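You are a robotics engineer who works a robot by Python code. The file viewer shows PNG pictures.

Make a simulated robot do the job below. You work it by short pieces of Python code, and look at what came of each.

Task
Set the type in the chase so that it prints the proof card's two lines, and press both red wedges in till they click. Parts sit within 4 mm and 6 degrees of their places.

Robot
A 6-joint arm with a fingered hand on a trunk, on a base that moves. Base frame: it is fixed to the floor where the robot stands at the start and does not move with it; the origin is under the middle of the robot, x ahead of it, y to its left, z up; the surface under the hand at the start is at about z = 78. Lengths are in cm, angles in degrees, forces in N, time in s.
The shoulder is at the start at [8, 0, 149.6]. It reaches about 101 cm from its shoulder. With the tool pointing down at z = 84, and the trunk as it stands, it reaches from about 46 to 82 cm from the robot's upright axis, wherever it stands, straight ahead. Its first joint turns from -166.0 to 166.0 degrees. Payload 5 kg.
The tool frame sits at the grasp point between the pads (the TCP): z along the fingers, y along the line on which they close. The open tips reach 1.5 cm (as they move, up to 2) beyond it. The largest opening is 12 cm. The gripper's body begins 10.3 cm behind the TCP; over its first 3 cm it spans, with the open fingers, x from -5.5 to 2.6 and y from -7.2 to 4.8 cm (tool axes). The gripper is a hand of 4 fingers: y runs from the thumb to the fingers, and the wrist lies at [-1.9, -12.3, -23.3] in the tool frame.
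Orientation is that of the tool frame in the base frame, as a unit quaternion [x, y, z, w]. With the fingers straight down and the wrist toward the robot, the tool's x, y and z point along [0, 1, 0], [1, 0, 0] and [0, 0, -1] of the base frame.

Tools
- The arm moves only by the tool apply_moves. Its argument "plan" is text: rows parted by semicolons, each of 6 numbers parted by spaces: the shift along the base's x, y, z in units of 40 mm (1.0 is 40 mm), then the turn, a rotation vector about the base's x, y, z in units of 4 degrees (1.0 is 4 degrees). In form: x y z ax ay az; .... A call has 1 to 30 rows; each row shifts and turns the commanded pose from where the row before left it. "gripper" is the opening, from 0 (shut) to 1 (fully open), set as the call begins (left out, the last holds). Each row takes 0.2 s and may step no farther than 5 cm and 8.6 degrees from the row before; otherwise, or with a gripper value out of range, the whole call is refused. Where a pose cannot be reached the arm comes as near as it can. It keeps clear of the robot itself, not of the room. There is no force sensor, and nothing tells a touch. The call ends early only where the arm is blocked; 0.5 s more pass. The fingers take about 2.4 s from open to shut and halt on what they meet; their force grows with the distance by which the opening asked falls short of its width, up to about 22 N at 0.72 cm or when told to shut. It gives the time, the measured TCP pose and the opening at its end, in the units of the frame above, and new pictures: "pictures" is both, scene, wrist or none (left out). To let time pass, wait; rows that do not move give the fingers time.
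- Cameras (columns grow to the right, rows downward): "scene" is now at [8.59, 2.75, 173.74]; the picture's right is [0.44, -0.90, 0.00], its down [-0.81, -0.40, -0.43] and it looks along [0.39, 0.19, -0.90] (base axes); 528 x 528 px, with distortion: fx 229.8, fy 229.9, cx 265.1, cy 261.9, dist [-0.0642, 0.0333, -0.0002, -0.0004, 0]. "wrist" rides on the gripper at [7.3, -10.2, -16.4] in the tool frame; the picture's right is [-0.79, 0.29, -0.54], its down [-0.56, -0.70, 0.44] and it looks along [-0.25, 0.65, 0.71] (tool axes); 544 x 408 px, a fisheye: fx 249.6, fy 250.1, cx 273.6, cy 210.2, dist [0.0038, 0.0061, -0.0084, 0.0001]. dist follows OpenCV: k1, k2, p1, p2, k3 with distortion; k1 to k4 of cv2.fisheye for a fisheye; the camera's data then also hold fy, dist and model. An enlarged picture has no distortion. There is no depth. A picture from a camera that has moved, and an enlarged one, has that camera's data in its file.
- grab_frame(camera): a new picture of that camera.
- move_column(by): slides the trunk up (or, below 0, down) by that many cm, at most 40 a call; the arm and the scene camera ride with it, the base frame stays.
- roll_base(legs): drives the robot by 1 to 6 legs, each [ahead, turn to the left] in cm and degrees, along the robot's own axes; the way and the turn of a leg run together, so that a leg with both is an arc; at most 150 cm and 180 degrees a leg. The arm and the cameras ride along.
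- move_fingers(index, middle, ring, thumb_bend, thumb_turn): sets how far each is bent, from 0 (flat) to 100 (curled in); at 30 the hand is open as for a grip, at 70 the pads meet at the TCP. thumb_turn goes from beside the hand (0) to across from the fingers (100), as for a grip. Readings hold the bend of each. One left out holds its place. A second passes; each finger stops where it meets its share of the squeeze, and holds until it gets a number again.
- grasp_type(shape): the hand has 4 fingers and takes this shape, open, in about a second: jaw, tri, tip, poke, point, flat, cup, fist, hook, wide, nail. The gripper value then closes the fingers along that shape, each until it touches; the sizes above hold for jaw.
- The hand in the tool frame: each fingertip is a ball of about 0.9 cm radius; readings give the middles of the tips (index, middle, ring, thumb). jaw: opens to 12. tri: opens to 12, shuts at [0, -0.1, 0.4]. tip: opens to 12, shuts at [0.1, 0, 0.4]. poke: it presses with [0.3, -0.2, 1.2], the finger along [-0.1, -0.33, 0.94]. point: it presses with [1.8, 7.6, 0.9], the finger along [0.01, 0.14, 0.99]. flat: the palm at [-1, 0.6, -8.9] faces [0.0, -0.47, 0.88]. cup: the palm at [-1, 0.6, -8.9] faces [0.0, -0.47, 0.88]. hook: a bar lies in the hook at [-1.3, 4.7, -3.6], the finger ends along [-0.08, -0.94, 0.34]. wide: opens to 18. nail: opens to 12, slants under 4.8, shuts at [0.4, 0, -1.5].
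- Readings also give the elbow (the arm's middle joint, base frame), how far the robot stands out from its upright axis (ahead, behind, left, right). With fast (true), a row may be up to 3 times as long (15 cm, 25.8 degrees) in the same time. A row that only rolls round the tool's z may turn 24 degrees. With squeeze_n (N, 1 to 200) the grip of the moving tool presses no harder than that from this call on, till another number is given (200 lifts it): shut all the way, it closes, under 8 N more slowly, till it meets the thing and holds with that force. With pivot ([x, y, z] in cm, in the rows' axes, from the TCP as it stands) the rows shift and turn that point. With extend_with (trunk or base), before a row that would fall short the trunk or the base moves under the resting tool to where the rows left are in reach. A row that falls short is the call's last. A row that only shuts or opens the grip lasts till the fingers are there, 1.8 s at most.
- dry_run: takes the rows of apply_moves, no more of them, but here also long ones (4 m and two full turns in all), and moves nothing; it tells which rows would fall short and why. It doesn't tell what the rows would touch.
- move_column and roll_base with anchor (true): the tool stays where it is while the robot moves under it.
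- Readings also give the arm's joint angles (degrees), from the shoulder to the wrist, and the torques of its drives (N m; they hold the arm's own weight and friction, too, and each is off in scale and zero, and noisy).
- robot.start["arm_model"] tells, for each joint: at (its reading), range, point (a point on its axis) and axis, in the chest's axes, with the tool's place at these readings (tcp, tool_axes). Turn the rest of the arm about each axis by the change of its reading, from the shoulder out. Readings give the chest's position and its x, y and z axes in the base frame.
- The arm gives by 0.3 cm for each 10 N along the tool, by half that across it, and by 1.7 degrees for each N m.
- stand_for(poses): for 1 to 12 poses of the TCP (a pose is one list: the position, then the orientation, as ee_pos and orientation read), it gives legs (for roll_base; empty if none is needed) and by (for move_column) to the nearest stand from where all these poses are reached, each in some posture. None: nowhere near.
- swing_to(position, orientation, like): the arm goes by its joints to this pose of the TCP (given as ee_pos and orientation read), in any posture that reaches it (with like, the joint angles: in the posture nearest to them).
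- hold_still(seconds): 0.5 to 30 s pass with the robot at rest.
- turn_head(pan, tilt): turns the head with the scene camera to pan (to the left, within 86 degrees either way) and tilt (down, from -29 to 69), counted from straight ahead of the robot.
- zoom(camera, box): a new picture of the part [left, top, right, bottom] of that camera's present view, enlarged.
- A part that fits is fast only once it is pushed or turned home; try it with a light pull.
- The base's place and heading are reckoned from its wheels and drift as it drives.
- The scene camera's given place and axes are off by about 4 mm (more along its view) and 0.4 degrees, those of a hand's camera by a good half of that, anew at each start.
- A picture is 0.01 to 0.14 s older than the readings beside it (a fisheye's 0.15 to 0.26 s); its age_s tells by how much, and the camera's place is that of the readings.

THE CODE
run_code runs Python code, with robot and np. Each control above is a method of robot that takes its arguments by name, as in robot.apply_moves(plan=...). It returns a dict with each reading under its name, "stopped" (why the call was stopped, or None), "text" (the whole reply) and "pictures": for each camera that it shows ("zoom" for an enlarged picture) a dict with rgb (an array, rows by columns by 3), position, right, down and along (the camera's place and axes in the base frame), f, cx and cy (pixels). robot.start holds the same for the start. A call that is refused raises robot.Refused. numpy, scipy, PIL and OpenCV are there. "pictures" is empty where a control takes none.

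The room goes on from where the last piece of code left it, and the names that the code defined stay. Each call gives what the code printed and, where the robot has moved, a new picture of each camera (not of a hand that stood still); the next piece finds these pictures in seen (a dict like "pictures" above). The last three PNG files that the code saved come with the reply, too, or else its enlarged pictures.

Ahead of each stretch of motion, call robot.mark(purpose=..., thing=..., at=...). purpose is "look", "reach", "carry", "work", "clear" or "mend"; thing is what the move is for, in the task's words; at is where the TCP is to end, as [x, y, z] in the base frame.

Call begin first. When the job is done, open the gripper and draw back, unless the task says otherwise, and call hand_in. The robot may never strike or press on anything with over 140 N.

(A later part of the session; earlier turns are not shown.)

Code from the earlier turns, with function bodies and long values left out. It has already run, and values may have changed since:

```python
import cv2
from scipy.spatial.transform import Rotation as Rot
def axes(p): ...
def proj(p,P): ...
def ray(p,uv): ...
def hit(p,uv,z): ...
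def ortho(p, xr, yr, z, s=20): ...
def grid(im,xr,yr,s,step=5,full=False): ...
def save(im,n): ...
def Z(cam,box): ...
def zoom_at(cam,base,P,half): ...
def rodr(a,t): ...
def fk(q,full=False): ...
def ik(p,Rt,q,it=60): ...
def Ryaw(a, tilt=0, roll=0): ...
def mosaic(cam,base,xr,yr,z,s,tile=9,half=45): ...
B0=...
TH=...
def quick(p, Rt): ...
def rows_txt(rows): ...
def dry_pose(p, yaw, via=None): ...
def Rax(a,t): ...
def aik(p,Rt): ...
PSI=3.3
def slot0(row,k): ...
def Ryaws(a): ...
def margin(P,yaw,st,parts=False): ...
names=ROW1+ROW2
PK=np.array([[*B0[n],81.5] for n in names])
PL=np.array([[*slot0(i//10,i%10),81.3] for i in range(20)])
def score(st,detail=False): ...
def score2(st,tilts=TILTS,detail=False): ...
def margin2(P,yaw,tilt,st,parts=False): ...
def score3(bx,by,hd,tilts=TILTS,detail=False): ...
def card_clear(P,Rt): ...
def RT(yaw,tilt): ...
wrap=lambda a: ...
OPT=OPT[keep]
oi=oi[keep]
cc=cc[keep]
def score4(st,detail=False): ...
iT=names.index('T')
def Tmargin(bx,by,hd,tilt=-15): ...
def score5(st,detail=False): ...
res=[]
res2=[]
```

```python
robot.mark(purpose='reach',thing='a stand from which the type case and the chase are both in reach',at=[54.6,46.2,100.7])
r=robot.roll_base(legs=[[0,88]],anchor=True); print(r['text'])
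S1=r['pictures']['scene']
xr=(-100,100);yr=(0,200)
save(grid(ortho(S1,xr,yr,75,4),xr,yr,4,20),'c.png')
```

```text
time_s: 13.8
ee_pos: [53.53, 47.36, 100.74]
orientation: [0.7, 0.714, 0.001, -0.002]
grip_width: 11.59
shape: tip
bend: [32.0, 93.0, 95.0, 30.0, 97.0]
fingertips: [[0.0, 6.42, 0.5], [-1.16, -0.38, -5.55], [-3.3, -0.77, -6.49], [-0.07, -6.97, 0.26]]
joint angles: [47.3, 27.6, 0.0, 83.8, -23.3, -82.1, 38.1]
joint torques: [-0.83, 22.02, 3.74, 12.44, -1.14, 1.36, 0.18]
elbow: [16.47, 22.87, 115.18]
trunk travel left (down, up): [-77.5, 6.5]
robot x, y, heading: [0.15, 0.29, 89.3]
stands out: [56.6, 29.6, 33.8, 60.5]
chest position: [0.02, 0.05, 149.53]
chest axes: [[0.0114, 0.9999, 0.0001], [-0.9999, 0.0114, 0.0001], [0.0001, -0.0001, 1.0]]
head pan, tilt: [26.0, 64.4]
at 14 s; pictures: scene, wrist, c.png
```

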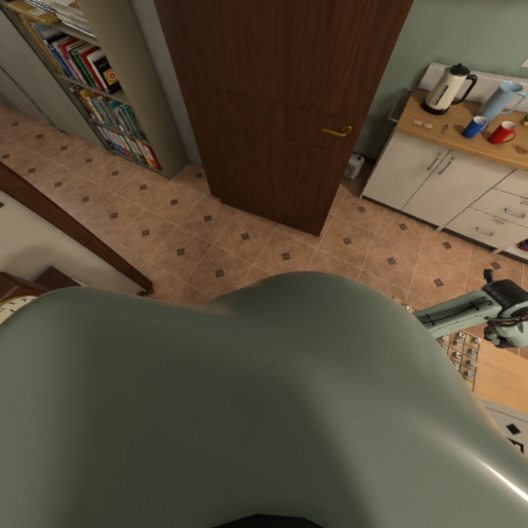

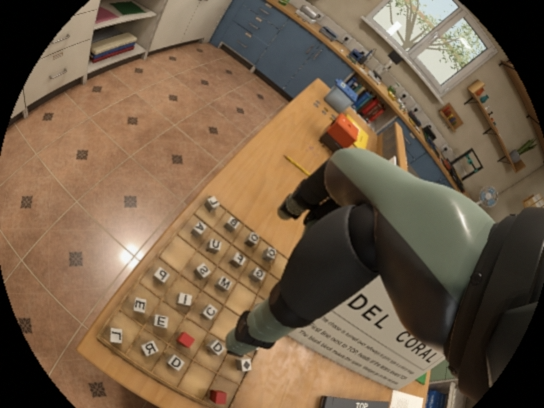

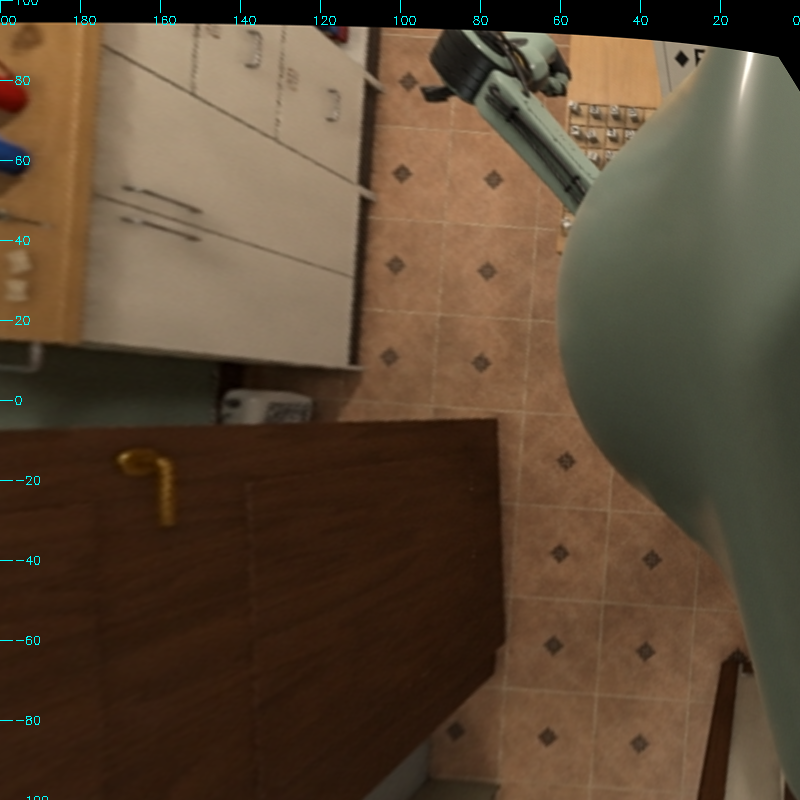

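```python
robot.mark(purpose='reach',thing='a stand from which the type case and the chase are both in reach',at=[53.5,47.4,100.7])
r=robot.roll_base(legs=[[38,0],[0,-73]],anchor=True); print(r['text'])
```

```text
time_s: 32.3
ee_pos: [53.49, 46.67, 100.88]
orientation: [0.705, 0.709, 0.003, 0.0]
grip_width: 11.59
shape: tip
bend: [32.0, 93.0, 95.0, 30.0, 97.0]
fingertips: [[0.0, 6.42, 0.5], [-1.16, -0.38, -5.55], [-3.3, -0.77, -6.49], [-0.07, -6.97, 0.26]]
joint angles: [7.5, -1.5, 0.0, 124.4, -4.7, -85.9, 6.8]
joint torques: [-1.16, 12.2, 3.73, 11.16, -0.42, 1.53, 0.23]
elbow: [10.75, 40.41, 108.77]
trunk travel left (down, up): [-77.5, 6.5]
robot x, y, heading: [0.17, 37.71, 15.7]
stands out: [61.2, 29.6, 33.8, 33.8]
chest position: [0.24, 37.62, 149.58]
chest axes: [[0.9627, 0.2706, -0.0001], [-0.2706, 0.9627, 0.0], [0.0001, 0.0001, 1.0]]
head pan, tilt: [26.0, 64.4]
at 32 s; pictures: scene, wrist
```

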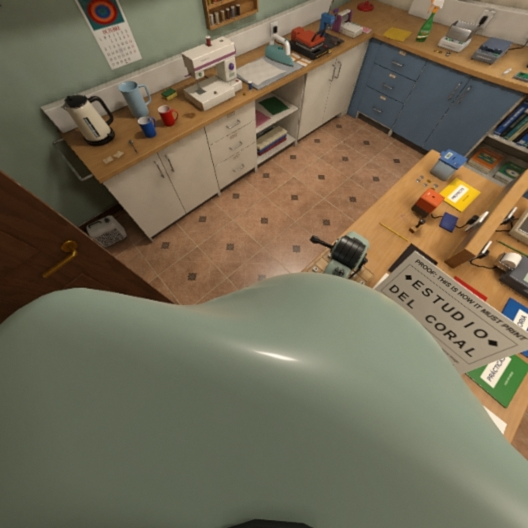

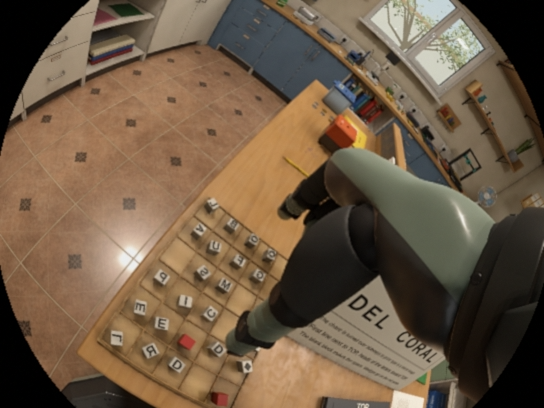

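```python
robot.mark(purpose='look',thing='the chase',at=[53.5,46.7,100.9])
r=robot.turn_head(pan=-42,tilt=66); S2=r['pictures']['scene']
W2_=robot.grab_frame(camera='wrist')['pictures']['wrist']
xr=(25,80);yr=(-15,60)
save(grid(ortho(S2,xr,yr,80,12),xr,yr,12),'c.png')
xr=(39,75);yr=(30,58)
m0=mosaic('wrist',W2_,xr,yr,81.6,30)
save(grid(m0,xr,yr,30),'a.png')
```

```text
at 34 s; pictures: scene, wrist, c.png, a.png
```

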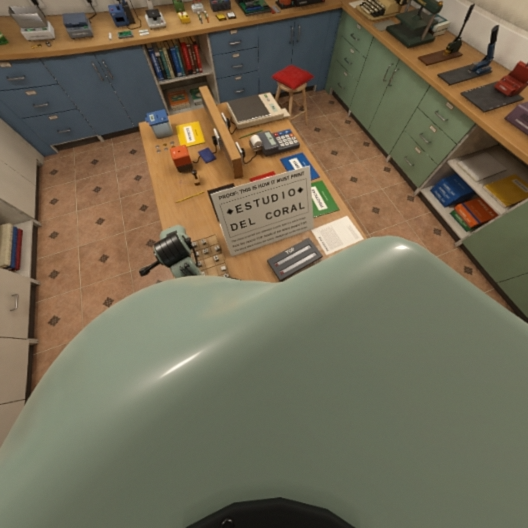

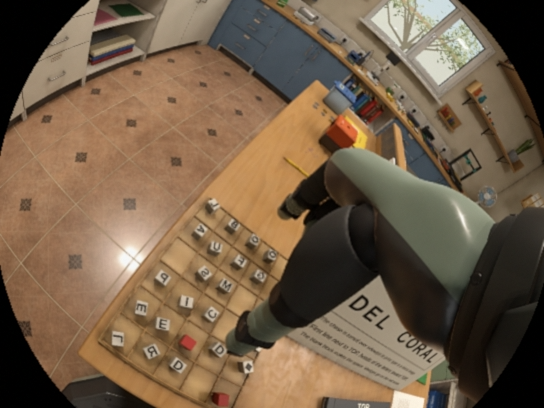

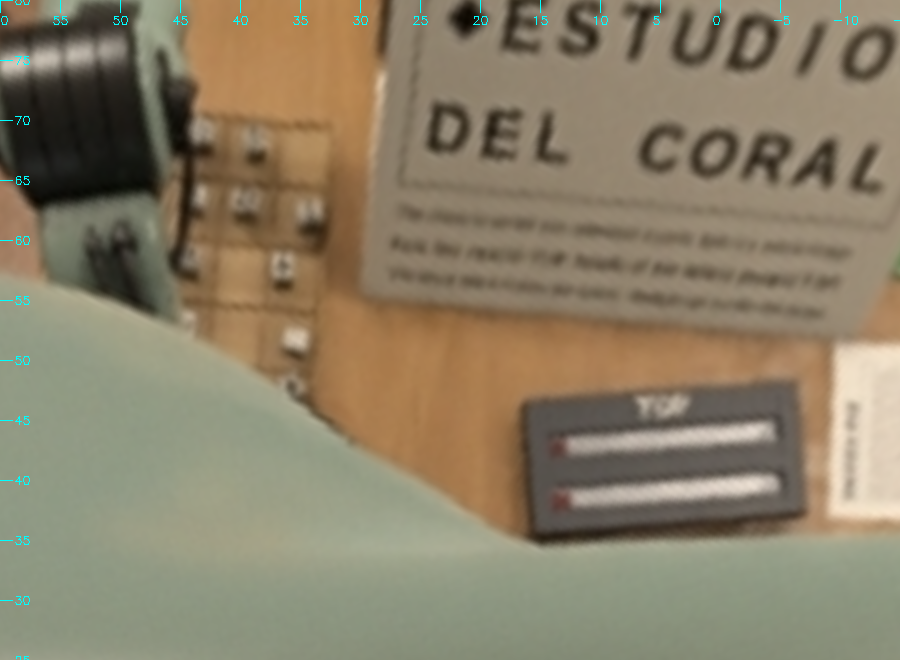

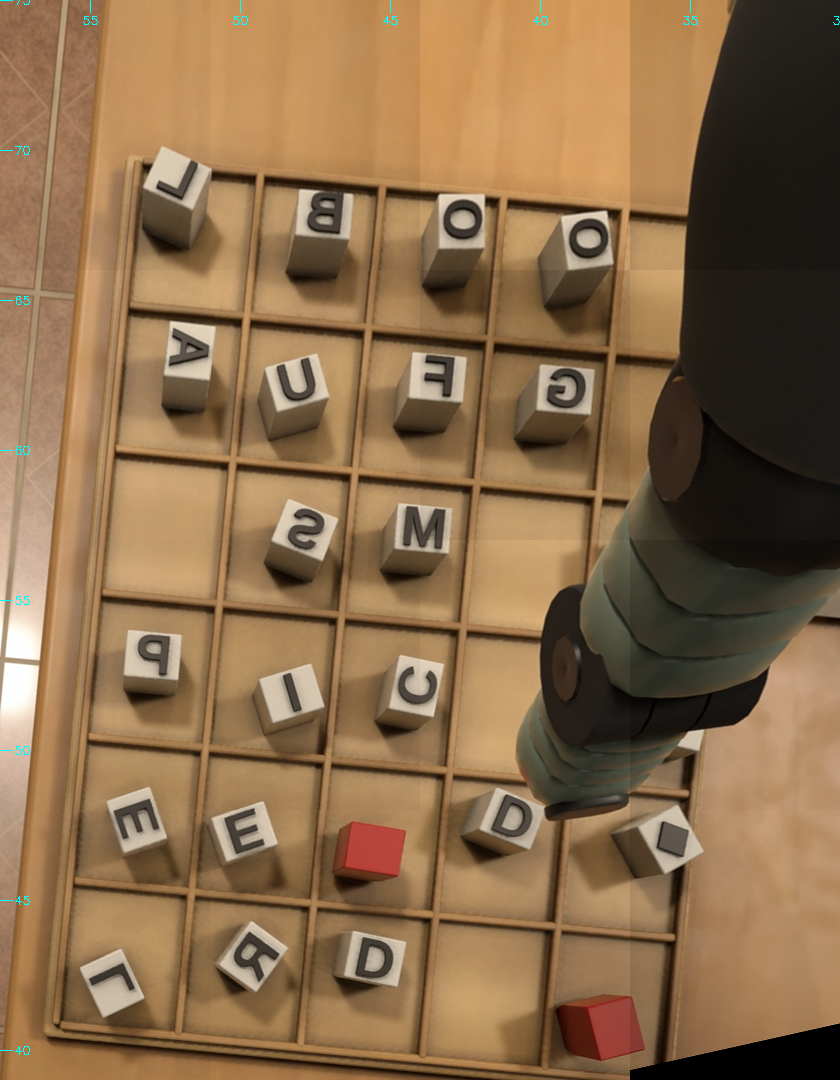

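```python
from scipy.optimize import least_squares
from scipy.ndimage import map_coordinates, gaussian_filter
CAL=np.zeros(6)  # hand-eye correction in the camera frame: t(cm), r(deg)
def cor(p,cal=None):
    cal=CAL if cal is None else cal
    A=axes(p); u,_,vt=np.linalg.svd(A); A=u@vt
    q=dict(p); q['position']=np.array(p['position'])+A.T@cal[:3]
    A2=Rot.from_rotvec(np.radians(cal[3:])).as_matrix().T@A
    q['right'],q['down'],q['along']=A2; return q
BW,BD,BH=1.8,1.5,2.4
def corners(c,R,w=None,d=None,h=None):
    w=w or BW; d=d or BD; h=h or BH
    # c: middle of the top face; R: block axes (x head, y left, z up)
    L=np.array([[sx*d/2,sy*w/2,z] for z in (0,-h) for sx,sy in ((1,1),(1,-1),(-1,-1),(-1,1))])
    return np.asarray(c)+L@R.T
FACES=[(0,1,2,3),(0,1,5,4),(1,2,6,5),(2,3,7,6),(3,0,4,7),(4,5,6,7)]
def vis_edges(C,o,minc=0.12):
    ctr=C.mean(0); E=set()
    for f in FACES:
        m=C[list(f)].mean(0); n=m-ctr; n/=np.linalg.norm(n); v=o-m; v/=np.linalg.norm(v)
        if n@v>minc:
            for a,b in zip(f,f[1:]+f[:1]): E.add((min(a,b),max(a,b)))
    return sorted(E)
def Rzd(t): return Rot.from_euler('z',t,degrees=True).as_matrix()
def prep(p,sig=1.2):
    if '_g' not in p: p['_g']=np.stack([gaussian_filter(np.log(p['rgb'][...,k].astype(float)+25),sig) for k in range(3)])
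    return p['_g']
def search(p,uv,nrm,rad,sig=1.2):
    g=prep(p,sig); s=np.arange(-rad-1,rad+1.01,.5); tg=np.stack([-nrm[:,1],nrm[:,0]],1)
    prof=0
    for o in (-3,0,3):
        xy=uv[:,None,:]+s[None,:,None]*nrm[:,None,:]+o*tg[:,None,:]
        prof=prof+np.stack([map_coordinates(g[k],[xy[...,1],xy[...,0]],order=1,mode='nearest') for k in range(3)],-1)/3
    gr=np.linalg.norm(prof[:,2:]-prof[:,:-2],axis=2); ss=s[1:-1]
    pk=np.zeros_like(gr,bool); pk[:,1:-1]=(gr[:,1:-1]>=gr[:,:-2])&(gr[:,1:-1]>gr[:,2:])
    sc=np.where(pk,np.minimum(gr,0.06)*np.exp(-(ss/rad)**2*.8)+gr*.05,0); i=np.clip(sc.argmax(1),1,len(ss)-2); a=np.arange(len(uv))
    y0,y1,y2=gr[a,i-1],gr[a,i],gr[a,i+1]; off=ss[i]+.5*np.clip(.5*(y0-y2)/np.minimum(y0-2*y1+y2,-1e-9),-1,1)
    H,Wd=g.shape[1:]; ok=(sc.max(1)>0)&(y1>0.012)&(uv[:,0]>rad)&(uv[:,0]<Wd-rad)&(uv[:,1]>rad)&(uv[:,1]<H-rad)
    return uv+off[:,None]*nrm,ok,y1
def fit_edges(views,model,x0,rads=(.25,.15,.08,.05),prior=None,n=12,cal=None,ret=False):
    """model(x,cam)-> list of (A,B) 3D segments; rads in cm"""
    x=np.array(x0,float); cams=[cor(v,cal) if v.get('wrist',True) else v for v in views]
    for v in views: prep(v)
    t=np.linspace(.12,.88,n)
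    for rad in rads:
        obs=[]
        for v,c in zip(views,cams):
            S,sel=model(x,c,None); P=S[:,0,None]+t[None,:,None]*(S[:,1]-S[:,0])[:,None]
            uv=proj(c,P); e=proj(c,S); d=e[:,1]-e[:,0]; d/=np.linalg.norm(d,axis=1,keepdims=True)
            nr=np.repeat(np.stack([-d[:,1],d[:,0]],1),n,0); sc=c['f']/((P.mean((0,1))-c['position'])@c['along'])
            q,ok,st=search(v,uv.reshape(-1,2),nr,max(2.5,rad*sc)); obs.append((sel,q,ok,nr,sc))
        def res(x):
            o=[]
            for c,(sel,q,ok,nr,sc) in zip(cams,obs):
                S,_=model(x,c,sel); P=S[:,0,None]+t[None,:,None]*(S[:,1]-S[:,0])[:,None]
                o.append((((proj(c,P).reshape(-1,2)-q)*nr).sum(1)/sc)[ok])
            if prior is not None: o.append(prior(x))
            return np.concatenate(o)
        s=least_squares(res,x,loss='cauchy',f_scale=max(rad/4,.015)); x=s.x
    r=s.fun; q=(np.mean(np.abs(r)<.025),len(r))
    return (x,q,obs) if ret else (x,q)
def blockmodel(z=None,toponly=False,dims=None):
    def m(x,c,sel):
        zz=x[3] if z is None else z; dd=dims if dims is not None else ((x[4],x[5],x[6]) if len(x)>4 else (None,None,None))
        C=corners([x[0],x[1],zz],Rzd(x[2]),*dd)
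        if sel is None:
            sel=vis_edges(C,c['position'])
            if toponly: sel=[e for e in sel if e[0]<4]
        return C[np.array(sel)],sel
    return m
def draw(v,model,x,col=(0,255,0),cal=None,im=None):
    c=cor(v,cal) if v.get('wrist',True) else v; im=v['rgb'].copy() if im is None else im
    S,_=model(x,c,None)
    for a,b in proj(c,S): cv2.line(im,tuple(np.round(a*16).astype(int)),tuple(np.round(b*16).astype(int)),col,1,cv2.LINE_AA,4)
    return im
def crop(im,uv,h,out=240):
    M=np.array([[out/(2*h),0,out/2-uv[0]*out/(2*h)],[0,out/(2*h),out/2-uv[1]*out/(2*h)]]); return cv2.warpAffine(im,M,(out,out),flags=cv2.INTER_AREA)
def sheet(tiles,n=5):
    tiles=tiles+[np.zeros_like(tiles[0])]*(-len(tiles)%n); return np.vstack([np.hstack(tiles[i:i+n]) for i in range(0,len(tiles),n)])
ALLB=dict(B0); ALLB.update({'B':(69.3,46.55),'F':(63.85,42.8),'G':(63.4,38.55),'M':(58.75,43.4),'P':(54.6,52.4)}); TH.update({'B':-4,'F':-5,'G':-6,'M':-3,'P':-4})
BL={k:np.array([x-1.35,y+.5,TH[k]]) for k,(x,y) in ALLB.items()}
VIEWS={k:[] for k in BL}
tiles=[]
for k in BL:
    if k in('T','d1','sp'): continue
    v=zoom_at('wrist',W2_,[*BL[k][:2],80.8],30); VIEWS[k].append(v)
    x,q=fit_edges([v],blockmodel(81.6,True),BL[k],rads=(.3,.2,.12,.06)); BL[k]=x
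    x2,q2=fit_edges([v],blockmodel(),[*x,81.6,1.8,1.5,2.4],rads=(.2,.12,.06),prior=lambda x:np.array([(x[3]-81.6)*10]))
    print(k,np.round(x,2),np.round(q,2),np.round(x2,2),np.round(q2,2))
    t=crop(draw(v,blockmodel(),x2),proj(v,[*x[:2],80.6]),v['f']/40*2.2); cv2.putText(t,k,(4,20),0,.7,(0,255,255),2); tiles.append(t)
save(sheet(tiles),'a.png')
```

```text
L1 [ 69.05  52.08 -24.74] [ 0.86 83.  ] [ 69.06  52.09 -24.46  81.6    1.83   1.54   2.24] [  0.79 104.  ]
O1 [ 67.61  42.61 -90.2 ] [ 0.82 84.  ] [ 67.61  42.6  -90.46  81.6    1.82   1.53   2.23] [  0.91 105.  ]
O2 [ 66.97  38.42 -83.92] [ 0.76 84.  ] [ 66.98  38.4  -84.54  81.6    1.83   1.5    2.19] [  0.82 109.  ]
A [ 63.31  51.65 -97.79] [ 0.76 72.  ] [ 63.31  51.65 -96.47  81.6    1.84   1.54   2.35] [ 0.91 81.  ]
U [62.23 48.1  14.39] [ 0.83 84.  ] [62.25 48.1  14.62 81.6   1.82  1.52  2.14] [  0.96 109.  ]
S [ 57.32  47.84 -21.6 ] [ 0.83 72.  ] [ 57.33  47.83 -21.46  81.6    1.82   1.53   2.52] [ 0.92 83.  ]
I [51.9  48.28 15.69] [ 0.79 84.  ] [51.89 48.28 16.75 81.6   1.82  1.53  2.24] [  0.89 109.  ]
C [  52.13   44.12 -102.49] [ 0.92 83.  ] [  52.13   44.12 -102.57   81.6     1.82    1.51    2.09] [  0.87 108.  ]
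E1 [ 47.66  53.45 109.54] [ 0.67 48.  ] [ 47.67  53.45 109.1   81.6    1.83   1.54   2.4 ] [ 1. 49.]
E2 [ 47.31  49.84 198.61] [ 0.75 48.  ] [ 47.29  49.83 198.84  81.6    1.82   1.55   2.4 ] [ 1. 49.]
D1 [ 47.7   40.89 157.13] [ 0.83 83.  ] [ 47.7   40.89 157.13  81.6    1.8    1.52   2.11] [  0.95 108.  ]
d2 [ 47.01  35.63 -59.66] [ 0.83 72.  ] [ 47.02  35.63 -60.12  81.6    1.81   1.54   2.09] [ 0.88 85.  ]
L2 [ 42.2   54.26 115.23] [ 0.5 48. ] [ 42.23  54.25 115.17  81.6    1.85   1.55   2.4 ] [ 1. 49.]
R [43.1  49.74 53.49] [ 0.73 37.  ] [43.14 49.68 53.54 81.6   1.94  1.55  2.4 ] [ 0.98 45.  ]
D2 [ 42.99  45.86 170.88] [ 0.56 55.  ] [ 42.99  45.85 168.44  81.6    1.83   1.44   1.92] [ 0.71 70.  ]
W1 [46.73 45.47 -9.51] [ 0.83 72.  ] [46.72 45.47 -9.91 81.6   1.82  1.53  2.3 ] [ 1. 85.]
W2 [ 40.7   37.44 -75.67] [ 0.73 84.  ] [ 40.71  37.44 -76.15  81.6    1.83   1.52   2.56] [  0.88 107.  ]
B [67.89 47.19 -5.74] [ 0.78 72.  ] [67.86 47.19 -5.4  81.6   1.82  1.57  2.26] [ 0.93 83.  ]
F [62.39 43.42 -5.7 ] [ 0.88 84.  ] [62.39 43.42 -5.43 81.6   1.82  1.49  2.26] [  0.92 101.  ]
G [61.98 39.15 -6.23] [ 0.83 83.  ] [61.97 39.15 -5.5  81.6   1.84  1.47  2.08] [  0.89 108.  ]
M [57.37 43.9  -5.85] [ 0.81 84.  ] [57.35 43.9  -5.58 81.6   1.82  1.47  2.08] [  0.85 109.  ]
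P [53.15 52.91 -5.19] [ 0.82 72.  ] [53.16 52.9  -5.04 81.6   1.83  1.53  2.11] [ 1. 85.]
at 34 s; pictures: a.png
```

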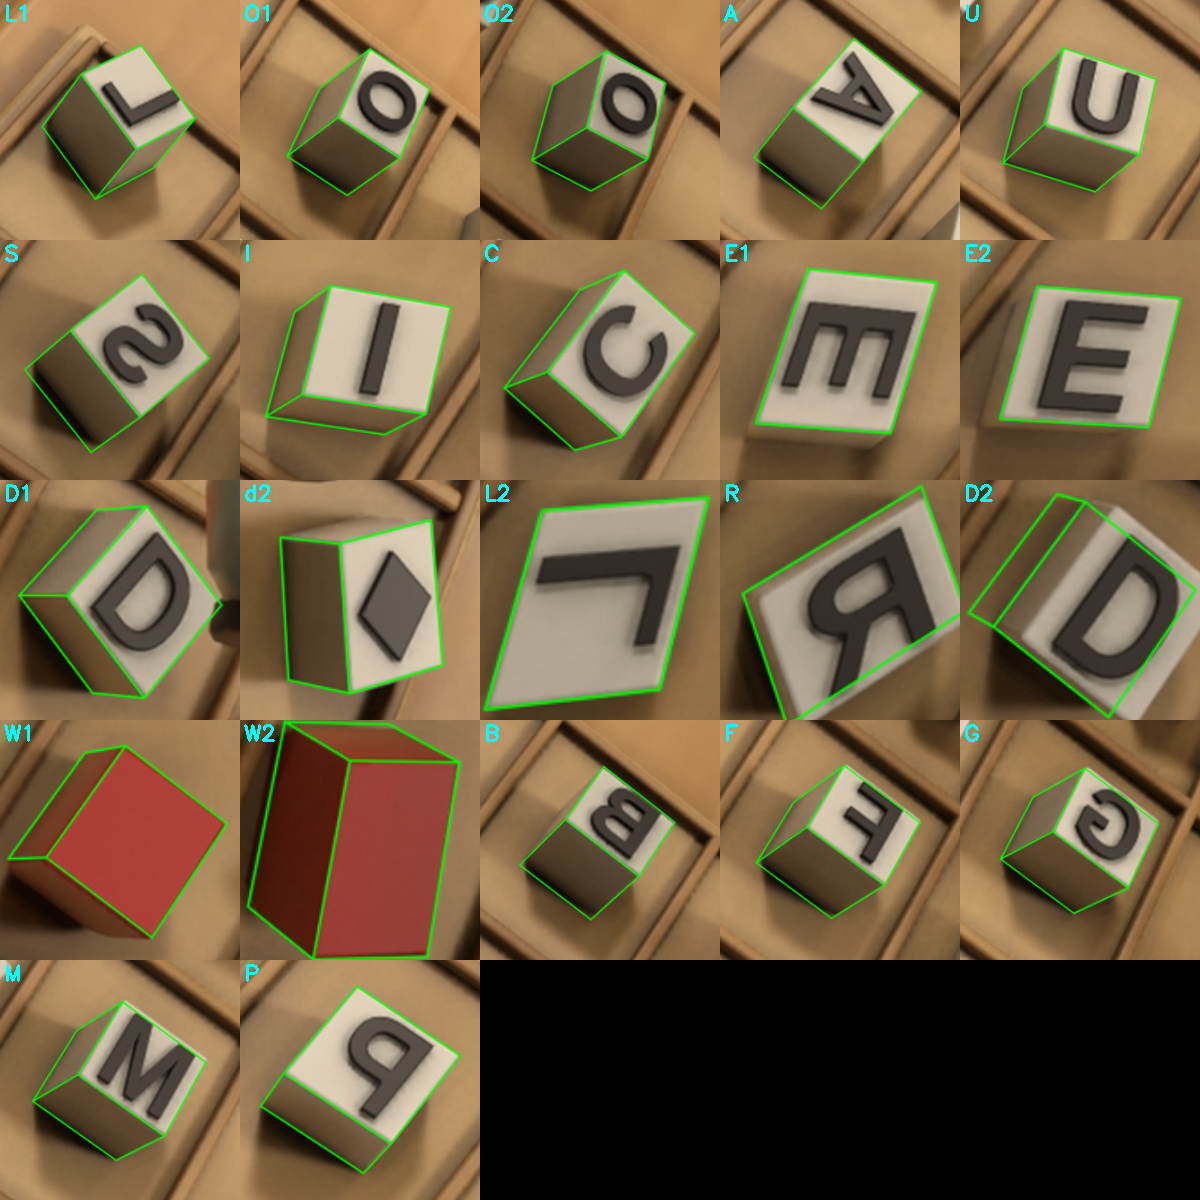

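```python
CUR=dict(r); del CUR['pictures']
def Rof(s): return Rot.from_quat(s['orientation']).as_matrix()
def yt(R):
    yaw=np.degrees(np.arctan2(R[1,1],R[0,1])); M=Ryaw(yaw).T@R; return yaw,np.degrees(np.arctan2(M[0,2],M[2,2]))
def stand():
    a=np.array(CUR['chest axes']); c=CUR['chest position']; return (c[0],c[1],np.degrees(np.arctan2(a[0,1],a[0,0])),c[2])
def plan_path(W,blend=2.5,v=4.2,w=7.5,ease=2,vend=None):
    """W: waypoints (x,y,z,yaw,tilt) incl. start; returns samples"""
    W=np.array(W,float); pts=[W[0]]
    for i in range(1,len(W)-1):
        a,b,c=W[i-1],W[i],W[i+1]; la=max(np.linalg.norm((b-a)[:3]),1e-6); lc=max(np.linalg.norm((c-b)[:3]),1e-6)
        bl=blend[i-1] if np.ndim(blend) else (blend,blend)
        p0=b+(a-b)*min(bl[0]/la,.5 if i>1 else 1); p2=b+(c-b)*min(bl[1]/lc,.5 if i<len(W)-2 else 1)
        for t in np.linspace(0,1,12): pts.append((1-t)**2*p0+2*t*(1-t)*b+t*t*p2)
    pts.append(W[-1]); pts=np.array(pts); d=np.diff(pts,axis=0)
    L=np.r_[0,np.cumsum(np.maximum(np.linalg.norm(d[:,:3],axis=1)/v,np.linalg.norm(d[:,3:],axis=1)/w)+1e-9)]
    n=1
    while True:
        k=np.arange(n)+.5; sp=np.minimum(1,np.minimum(k+.3,n-k+.3)/(ease+.3)) if ease else np.ones(n)
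        if sp.sum()>=L[-1]: break
        n+=1
    s=np.cumsum(sp)/sp.sum()*L[-1]
    return np.stack([np.interp(s,L,pts[:,j]) for j in range(5)],1)
def pose_now():
    y,t=yt(Rof(CUR)); return np.array([*CUR['ee_pos'],y,t])
CMD=None
def to_rows(S,p0,R0):
    rows=[]; p,R=np.array(p0,float),R0
    for s in S:
        R2=Ryaw(s[3],s[4]); rows.append([*((s[:3]-p)/4),*(np.degrees(Rot.from_matrix(R2@R.T).as_rotvec())/4)]); p,R=s[:3],R2
    return rows
def go(*W,gripper=None,squeeze=None,dry=False,hold=0,pre=0,base='meas',**kw):
    global CUR,CMD
    w0=pose_now(); p0,R0=w0[:3],Rof(CUR)
    if base=='cmd' and CMD is not None: w0=CMD.copy(); p0,R0=w0[:3],Ryaw(w0[3],w0[4])
    S=plan_path([w0]+[list(w) for w in W],**kw)
    m=margin2(S[:,:3],S[:,3],S[:,4],stand()); cl=card_clear(S[:,:3],RT(S[:,3],S[:,4]))
    rows=[[0]*6]*pre+to_rows(S,p0,R0)+[[0]*6]*hold
    if dry:
        print('rows',len(rows),'margin %.0f card %.1f'%(m.min(),cl.min()),robot.dry_run(plan=rows_txt(rows[:30]))['text'].split('\n')[0]); return S
    assert len(rows)<=30,len(rows)
    a={}
    if gripper is not None: a['gripper']=gripper
    if squeeze is not None: a['squeeze_n']=squeeze
    r=robot.apply_moves(plan=rows_txt(rows),**a); CUR=r; CMD=S[-1].copy()
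    e=pose_now()-S[-1]; e[3]=wrap(e[3])
    print('t %.1f rows %d margin %.0f card %.1f'%(r['time_s'],len(rows),m.min(),cl.min()),'at',np.round(pose_now(),2),'err',np.round(e,2),'w',r['grip_width'],'tips',r['fingertips'][0],r['fingertips'][3],'STOPPED '+str(r['stopped']) if r['stopped'] else '')
    return r
C_BL=np.array([55.9,30.3,78.])
x,y,th=BL['d2']
S=go((x,y,90,th,0),(x,y,85.5,th,0),dry=True); print(np.round(S,1))
```

```text
rows 11 margin 18 card 10.1 every row is in reach
[[ 5.320e+01  4.620e+01  1.004e+02 -2.100e+00  2.000e-01]
 [ 5.260e+01  4.520e+01  9.940e+01 -7.700e+00  2.000e-01]
 [ 5.190e+01  4.390e+01  9.810e+01 -1.480e+01  2.000e-01]
 [ 5.110e+01  4.260e+01  9.690e+01 -2.180e+01  2.000e-01]
 [ 5.030e+01  4.130e+01  9.560e+01 -2.890e+01  1.000e-01]
 [ 4.960e+01  4.000e+01  9.430e+01 -3.600e+01  1.000e-01]
 [ 4.880e+01  3.870e+01  9.300e+01 -4.310e+01  1.000e-01]
 [ 4.800e+01  3.740e+01  9.170e+01 -5.010e+01  0.000e+00]
 [ 4.730e+01  3.610e+01  8.990e+01 -5.720e+01  0.000e+00]
 [ 4.700e+01  3.560e+01  8.690e+01 -5.970e+01  0.000e+00]
 [ 4.700e+01  3.560e+01  8.550e+01 -5.970e+01  0.000e+00]]
at 34 s; pictures: scene, wrist
```

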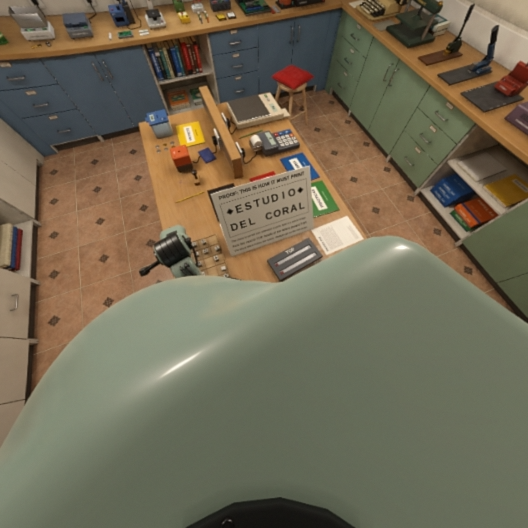

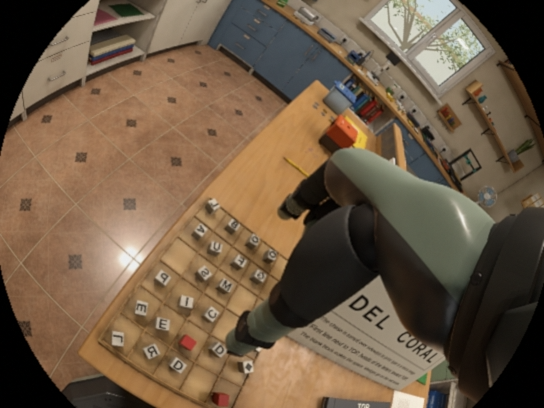

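```python
np.set_printoptions(suppress=True,linewidth=200)
CH_VIEWS=[Z('wrist',[305,348,445,408])]
SC_ch=zoom_at('scene',S2,[41,4,80],36); SC_ch['wrist']=False
robot.mark(purpose='reach',thing='first diamond block',at=[x,y,85.5])
r=go((x,y,90,th,0),(x,y,85.5,th,0),gripper=0.21,squeeze=8); print(r['text'])
def grab():
    global WB
    WB=robot.grab_frame(camera='wrist')['pictures']['wrist']; return WB
grab()
v=zoom_at('wrist',WB,[x,y,83],60); save(v['rgb'],'a.png')
v2=Z('wrist',[120,60,460,400]); save(v2['rgb'],'b.png')
```

```text
t 36.5 rows 11 margin 18 card 10.1 at [ 46.99  35.76  85.53 -59.62  -0.19] err [-0.02  0.13  0.03  0.04 -0.19] w 2.55 tips [0.1, 2.18, 0.44] [0.02, -2.24, 0.23] 
time_s: 36.5
ee_pos: [46.99, 35.76, 85.53]
orientation: [0.965, 0.262, -0.002, -0.001]
grip_width: 2.55
shape: tip
bend: [61.0, 93.0, 95.0, 61.0, 100.0]
fingertips: [[0.1, 2.18, 0.44], [-1.08, -0.37, -5.53], [-3.3, -0.77, -6.49], [0.02, -2.24, 0.23]]
joint angles: [5.7, -9.0, 0.0, 105.5, -34.6, -83.4, 69.7]
joint torques: [-0.5, 8.06, 3.74, 12.02, -1.62, 0.74, 0.21]
elbow: [5.51, 39.43, 108.82]
joints allow a turn about the tool's z of: [50.0, -170.0]
trunk travel left (down, up): [-77.5, 6.5]
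robot x, y, heading: [0.17, 37.71, 15.7]
stands out: [50.4, 29.6, 33.8, 33.8]
chest position: [0.24, 37.62, 149.58]
chest axes: [[0.9626, 0.2711, -0.0001], [-0.2711, 0.9626, 0.0], [0.0001, 0.0, 1.0]]
head pan, tilt: [-42.0, 66.0]
at 37 s; pictures: scene, wrist, a.png, b.png
```

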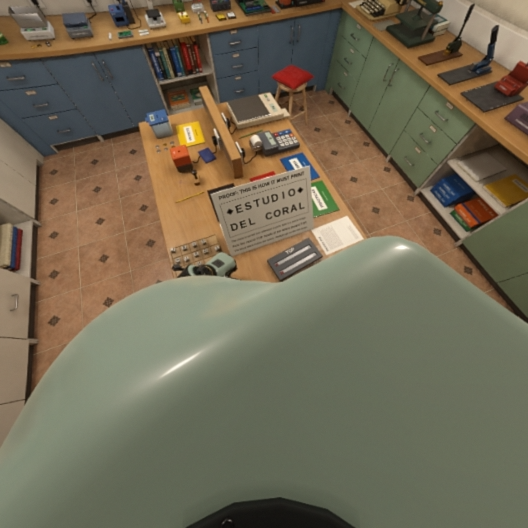

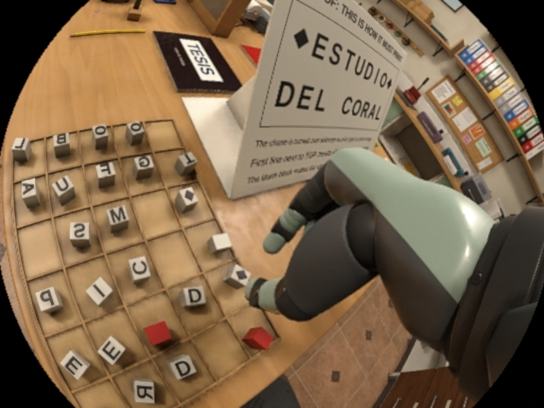

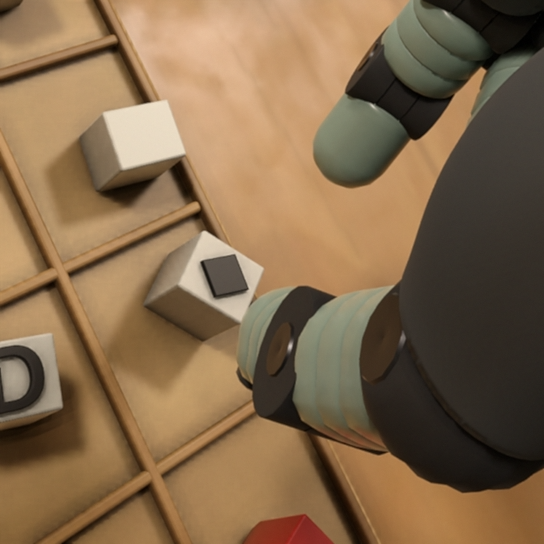

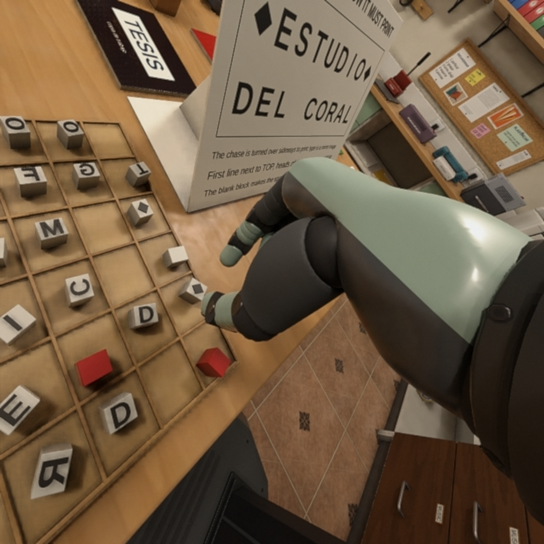

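```python
ZT=81.6
def visible(base,P,mg=12):
    uv=proj(base,np.array(P,float)); return mg<uv[0]<544-mg and mg<uv[1]<408-mg and np.hypot(uv[0]-273,uv[1]-210)<285
tiles=[]; NEW={}
for k in BL:
    if not visible(WB,[*BL[k][:2],81]): print(k,'out'); continue
    v=zoom_at('wrist',WB,[*BL[k][:2],80.8],35); NEW[k]=v
    t=crop(draw(v,blockmodel(ZT),BL[k]),proj(v,[*BL[k][:2],80.6]),v['f']/((np.array([*BL[k][:2],81])-v['position'])@v['along'])*2.4); cv2.putText(t,k,(4,20),0,.7,(0,255,255),2); tiles.append(t)
save(sheet(tiles),'a.png')
```

```text
L2 out
R out
at 37 s; pictures: a.png
```

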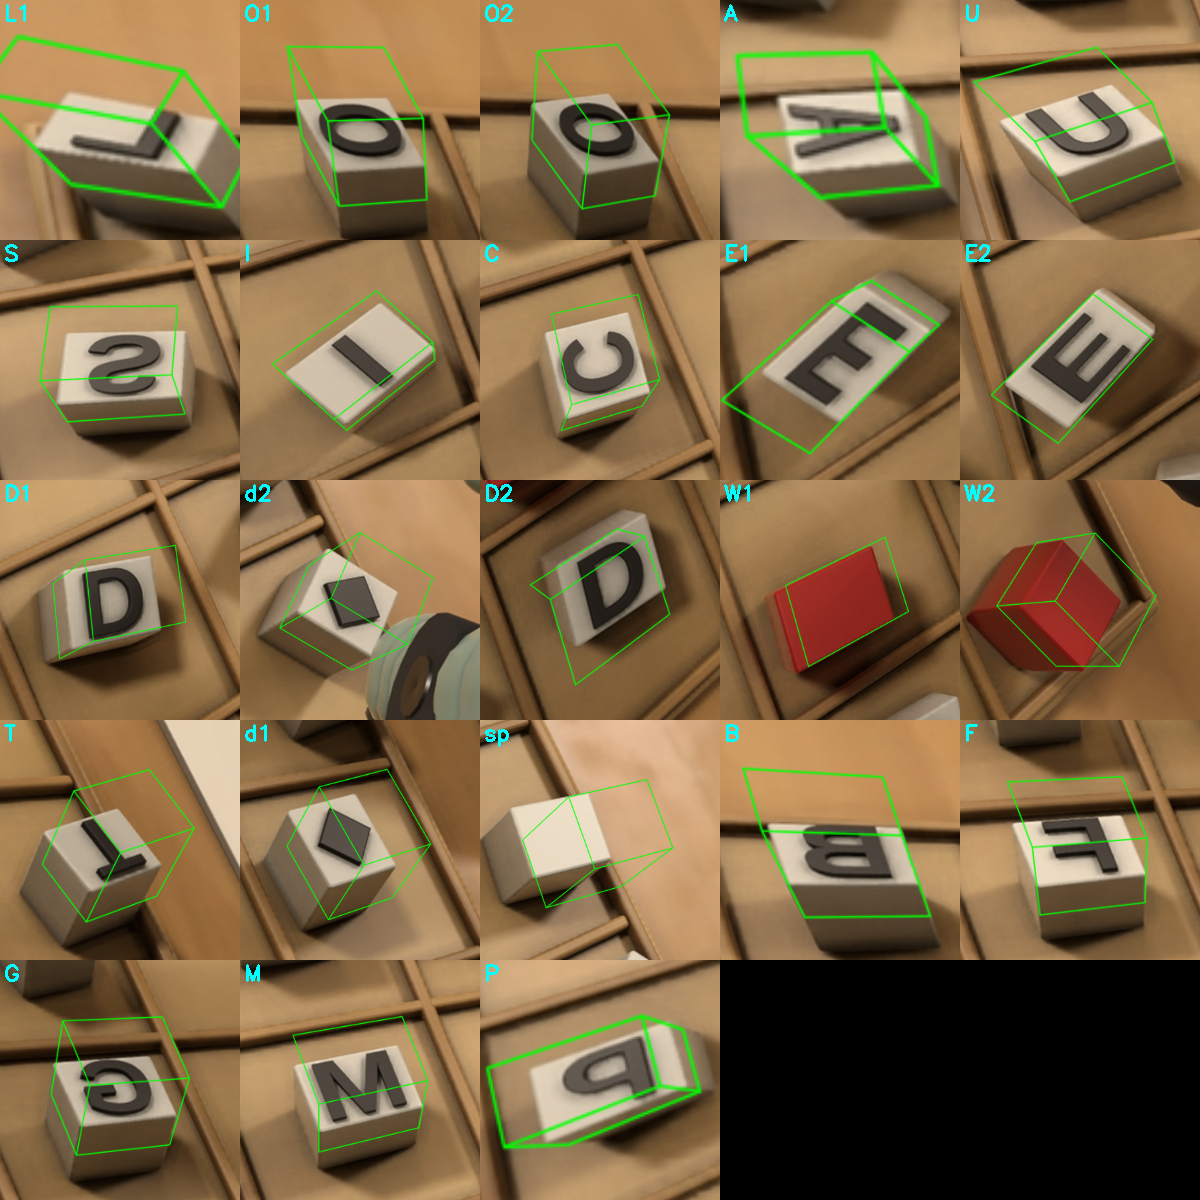

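```python
def edge_score(v,model,x,cal=None,n=10,sig=2.0):
    c=cor(v,cal) if v.get('wrist',True) else v
    key='_gr%g'%sig
    if key not in v:
        L=np.log(v['rgb'].astype(float)+25)
        v[key]=(np.stack([gaussian_filter(L[...,k],sig,order=(0,1)) for k in range(3)]),np.stack([gaussian_filter(L[...,k],sig,order=(1,0)) for k in range(3)]))
    gx,gy=v[key]; S,_=model(x,c,None); t=np.linspace(.1,.9,n); e=proj(c,S); d=e[:,1]-e[:,0]; uv=e[:,0,None]+t[None,:,None]*d[:,None]
    d/=np.linalg.norm(d,axis=1,keepdims=True); u=np.clip(np.round(uv[...,0]).astype(int),0,gx.shape[2]-1); w=np.clip(np.round(uv[...,1]).astype(int),0,gx.shape[1]-1)
    g=np.linalg.norm(-gx[:,w,u]*d[None,:,1,None]+gy[:,w,u]*d[None,:,0,None],axis=0)
    return np.minimum(g*sig,.12).mean()
o0=np.array(W2_['position'])
def along_ray(b,z0,z):
    s=(o0[2]-z)/(o0[2]-z0); return np.array([*(o0[:2]+(b[:2]-o0[:2])*s),b[2]]),s
good=['O1','O2','U','S','I','C','D1','d2','W1','W2','F','G','M','E2','B']
for z in np.arange(79.8,81.3,.1):
    sc=[]
    for k in good:
        b,s=along_ray(BL[k],81.6,z); sc.append(edge_score(NEW[k],blockmodel(z,True,(1.82*s,1.53*s,2.25*s)),b,sig=4))
    print(round(z,1),round(np.mean(sc),4),np.round(np.array(sc)*100).astype(int))
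```

```text
79.8 0.058 [6 6 7 7 3 6 7 4 1 5 6 8 8 8 5]
79.9 0.0573 [6 5 7 7 3 6 6 4 2 5 6 8 8 8 5]
80.0 0.057 [6 6 7 8 3 6 6 4 2 5 6 8 8 7 5]
80.1 0.0568 [6 5 7 8 3 6 6 4 2 5 5 8 8 7 5]
80.2 0.0569 [6 6 7 8 3 6 6 4 2 5 5 9 8 7 5]
80.3 0.0579 [6 6 7 8 3 6 6 4 2 5 5 9 8 8 5]
80.4 0.0583 [6 6 7 8 3 6 6 4 2 4 5 9 7 9 5]
80.5 0.0601 [ 6  5  7  7  4  7  6  5  2  5  5  9  7 11  5]
80.6 0.0618 [ 6  6  7  7  4  7  6  5  2  5  5  9  7 12  6]
80.7 0.0638 [ 7  6  7  7  5  7  6  5  2  4  6  9  7 12  6]
80.8 0.0656 [ 7  6  7  7  5  7  7  5  3  4  6  9  7 12  6]
80.9 0.0678 [ 7  6  8  7  6  7  8  5  3  4  7  9  8 12  7]
81.0 0.0693 [ 7  6  8  7  6  7  8  5  4  4  7  9  7 12  7]
81.1 0.0698 [ 7  6  8  6  7  7  8  5  5  4  7  9  8 11  7]
81.2 0.0701 [ 7  6  8  6  7  7  8  4  6  4  7  9  8 11  7]
at 37 s; pictures: none, as the robot has not moved
```

```python
def coarse(v,x0,z,dims,span=.8,step=.1,toponly=False,ths=(0,)):
    best=(-1,None); m=blockmodel(z,toponly,dims)
    for dth in ths:
      for dx in np.arange(-span,span+1e-6,step):
        for dy in np.arange(-span,span+1e-6,step):
            x=np.array(x0)+[dx,dy,dth]; s=edge_score(v,m,x,sig=3)
            if s>best[0]: best=(s,x)
    return best[1]
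def tri(os,ds):
    A=np.zeros((3,3)); b=np.zeros(3)
    for o,d in zip(os,ds):
        d=d/np.linalg.norm(d); M=np.eye(3)-np.outer(d,d); A+=M; b+=M@o
    P=np.linalg.solve(A,b); return P,[np.linalg.norm(np.cross(P-o,d/np.linalg.norm(d))) for o,d in zip(os,ds)]
o1=np.array(WB['position']); print(o0,o1)
tiles=[]; B1={}
for k in NEW:
    b,s=along_ray(BL[k],81.6,81.0); dims=(1.85,1.555,2.3)
    x=coarse(NEW[k],b,81.0,dims,span=1.0 if k in('sp','T','d1') else .7)
    x,q=fit_edges([NEW[k]],blockmodel(81.0,False,dims),x,rads=(.15,.1,.06)); B1[k]=x
    P,e=tri([o0,o1],[np.array([*BL[k][:2],81.6])-o0,np.array([*x[:2],81.0])-o1])
    print(k,np.round(x,2),np.round(q,2),'dth %.1f'%(x[2]-BL[k][2]),np.round(P,2),np.round(e[0],3))
    v=NEW[k]; t=crop(draw(v,blockmodel(81.0,False,dims),x),proj(v,[*x[:2],80.2]),v['f']/((np.array([*x[:2],81])-v['position'])@v['along'])*2.4); cv2.putText(t,k,(4,20),0,.7,(0,255,255),2); tiles.append(t)
save(sheet(tiles),'a.png')
```

```text
[ 43.11  53.82 117.27] [ 48.12  48.15 102.  ]
L1 [ 68.61  52.05 -23.38] [ 0.59 70.  ] dth 1.4 [70.23 52.16 79.63] 0.264
O1 [ 67.35  42.67 -90.89] [ 0.72 69.  ] dth -0.7 [69.38 41.94 78.9 ] 0.181
O2 [ 66.71  38.56 -85.09] [ 0.7 79. ] dth -1.2 [69.28 37.08 78.13] 0.153
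A [ 62.83  51.58 -96.52] [ 0.44 97.  ] dth 1.3 [64.09 51.69 79.66] 0.307
U [61.95 48.2  21.89] [ 0.74 61.  ] dth 7.5 [62.66 48.06 80.33] 0.265
S [ 56.96  47.78 -19.99] [ 0.55 66.  ] dth 1.6 [57.41 47.73 80.64] 0.277
I [51.64 48.15 17.91] [ 0.72 36.  ] dth 2.2 [51.67 48.24 81.82] 0.184
C [  52.01   44.3  -100.56] [ 0.55 73.  ] dth 1.9 [51.3  45.01 84.88] 0.002
E1 [ 47.7   53.2  112.61] [ 0.49 73.  ] dth 3.1 [47.75 53.4  80.33] 0.082
E2 [ 47.34  49.7  199.04] [ 0.73 48.  ] dth 0.4 [47.37 49.73 80.87] 0.034
D1 [ 47.49  40.54 158.65] [ 0.67 69.  ] dth 1.5 [47.54 41.27 82.83] 0.065
d2 [ 47.1   36.04 -59.85] [ 0.67 82.  ] dth -0.2 [47.12 34.88 79.52] 0.289
D2 [ 42.79  45.32 168.16] [ 0.79 67.  ] dth -2.7 [42.92 45.55 81.18] 0.22
W1 [46.7  45.61 -9.29] [ 0.77 48.  ] dth 0.2 [46.73 45.67 82.13] 0.093
W2 [ 40.85  37.84 -78.92] [  0.69 104.  ] dth -3.3 [40.59 37.16 80.28] 0.297
T [ 60.56  34.59 184.95] [ 0.49 89.  ] dth -2.1 [66.02 28.43 71.63] 0.135
d1 [56.48 36.69 89.92] [ 0.87 69.  ] dth 0.9 [62.92 27.68 64.56] 0.106
sp [ 50.87  35.57 -13.68] [ 0.87 70.  ] dth -1.2 [51.98 30.9  73.5 ] 0.195
B [67.63 47.24 -2.  ] [ 0.53 62.  ] dth 3.7 [69.07 47.01 79.66] 0.215
F [61.94 43.54 -5.78] [ 0.72 58.  ] dth -0.1 [64.12 42.64 78.03] 0.289
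G [61.52 39.43 -7.46] [ 0.64 85.  ] dth -1.2 [65.65 36.53 74.6 ] 0.232
M [57.1  44.09 -1.21] [ 0.55 64.  ] dth 4.6 [56.62 44.33 82.77] 0.269
P [52.85 52.68 -1.51] [ 0.6 75. ] dth 3.7 [53.18 52.83 80.62] 0.247
at 37 s; pictures: a.png
```

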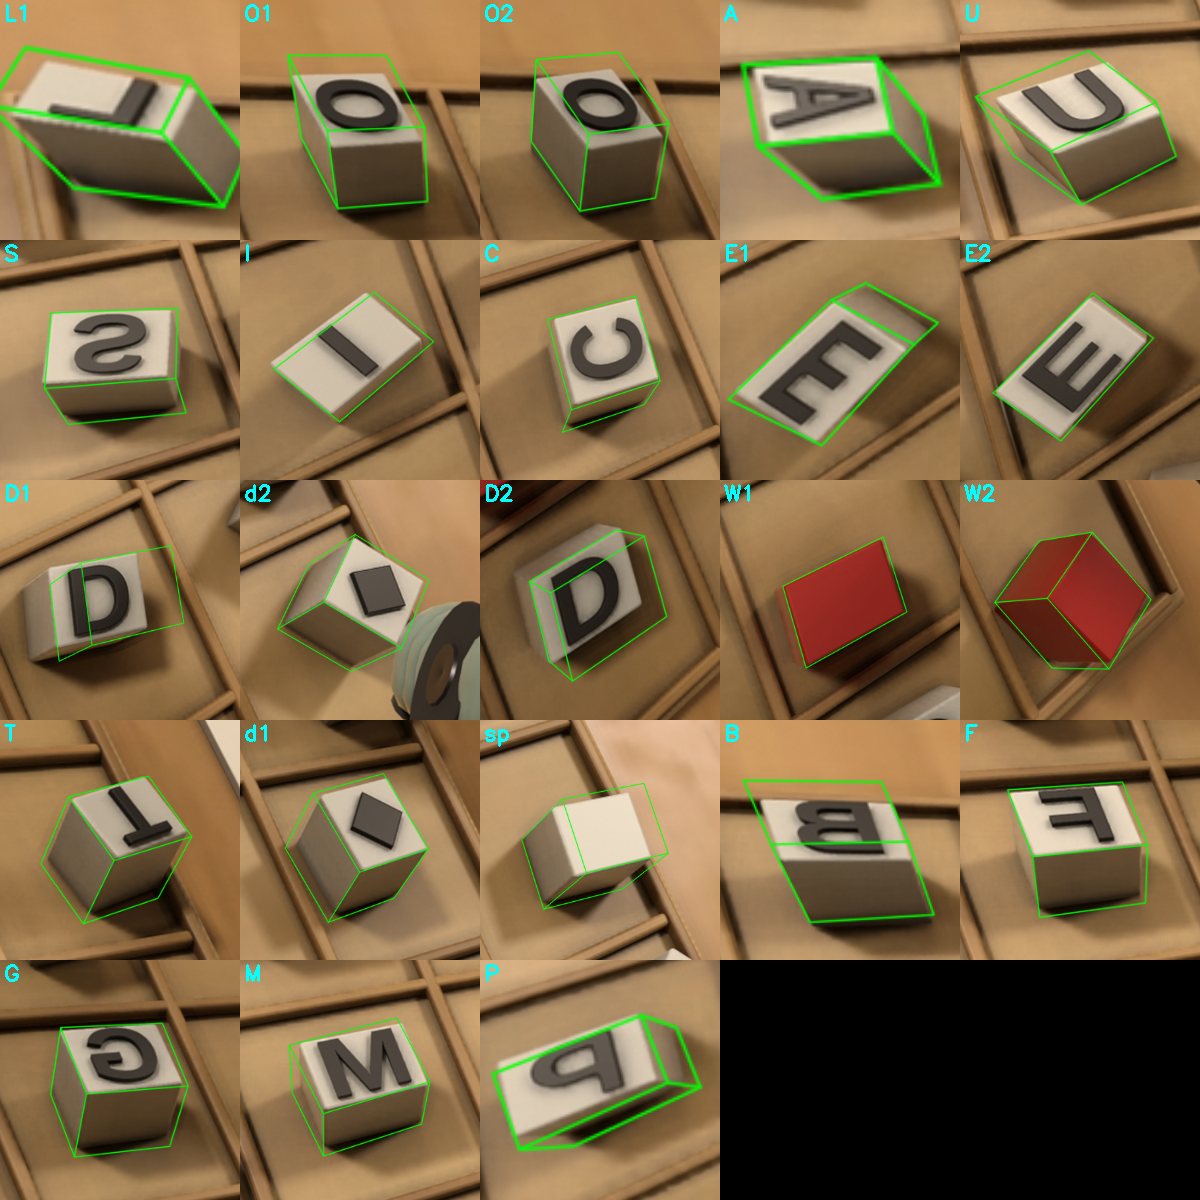

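```python
def glyph(v,xy,z,half=1.3,s=60):
    c=cor(v); im=ortho(c,(xy[0]-half,xy[0]+half),(xy[1]-half,xy[1]+half),z,s).astype(float)
    g=im.mean(2); sat=(im[...,0]-im[...,2])/(im[...,0]+8)
    br=np.percentile(g,92); m=((g<br*.62)&(sat<.27)).astype(np.uint8); m=cv2.morphologyEx(m,cv2.MORPH_OPEN,np.ones((3,3)))
    n,lab,st,ce=cv2.connectedComponentsWithStats(m); best=None
    for i in range(1,n):
        if st[i,4]<.15*s*s: continue
        d=np.hypot(*(ce[i]-half*s))
        if best is None or d<best[0]: best=(d,i)
    vis=im.astype(np.uint8).copy()
    if best is None: return None,vis
    i=best[1]; vis[lab==i]=(255,0,255)
    P=np.array([xy[0]+half-(ce[i][1]+.5)/s,xy[1]+half-(ce[i][0]+.5)/s,z]); return proj(c,P),vis
G0={};G1={};tiles=[]
for k in NEW:
    if k[0]=='W' or k in('sp','T','d1'): continue
    G0[k],a=glyph(VIEWS[k][0],BL[k],81.6); G1[k],b=glyph(NEW[k],B1[k],81.0); tiles+=[a,b]
save(sheet(tiles,8),'a.png')
```

```text
at 37 s; pictures: a.png
```

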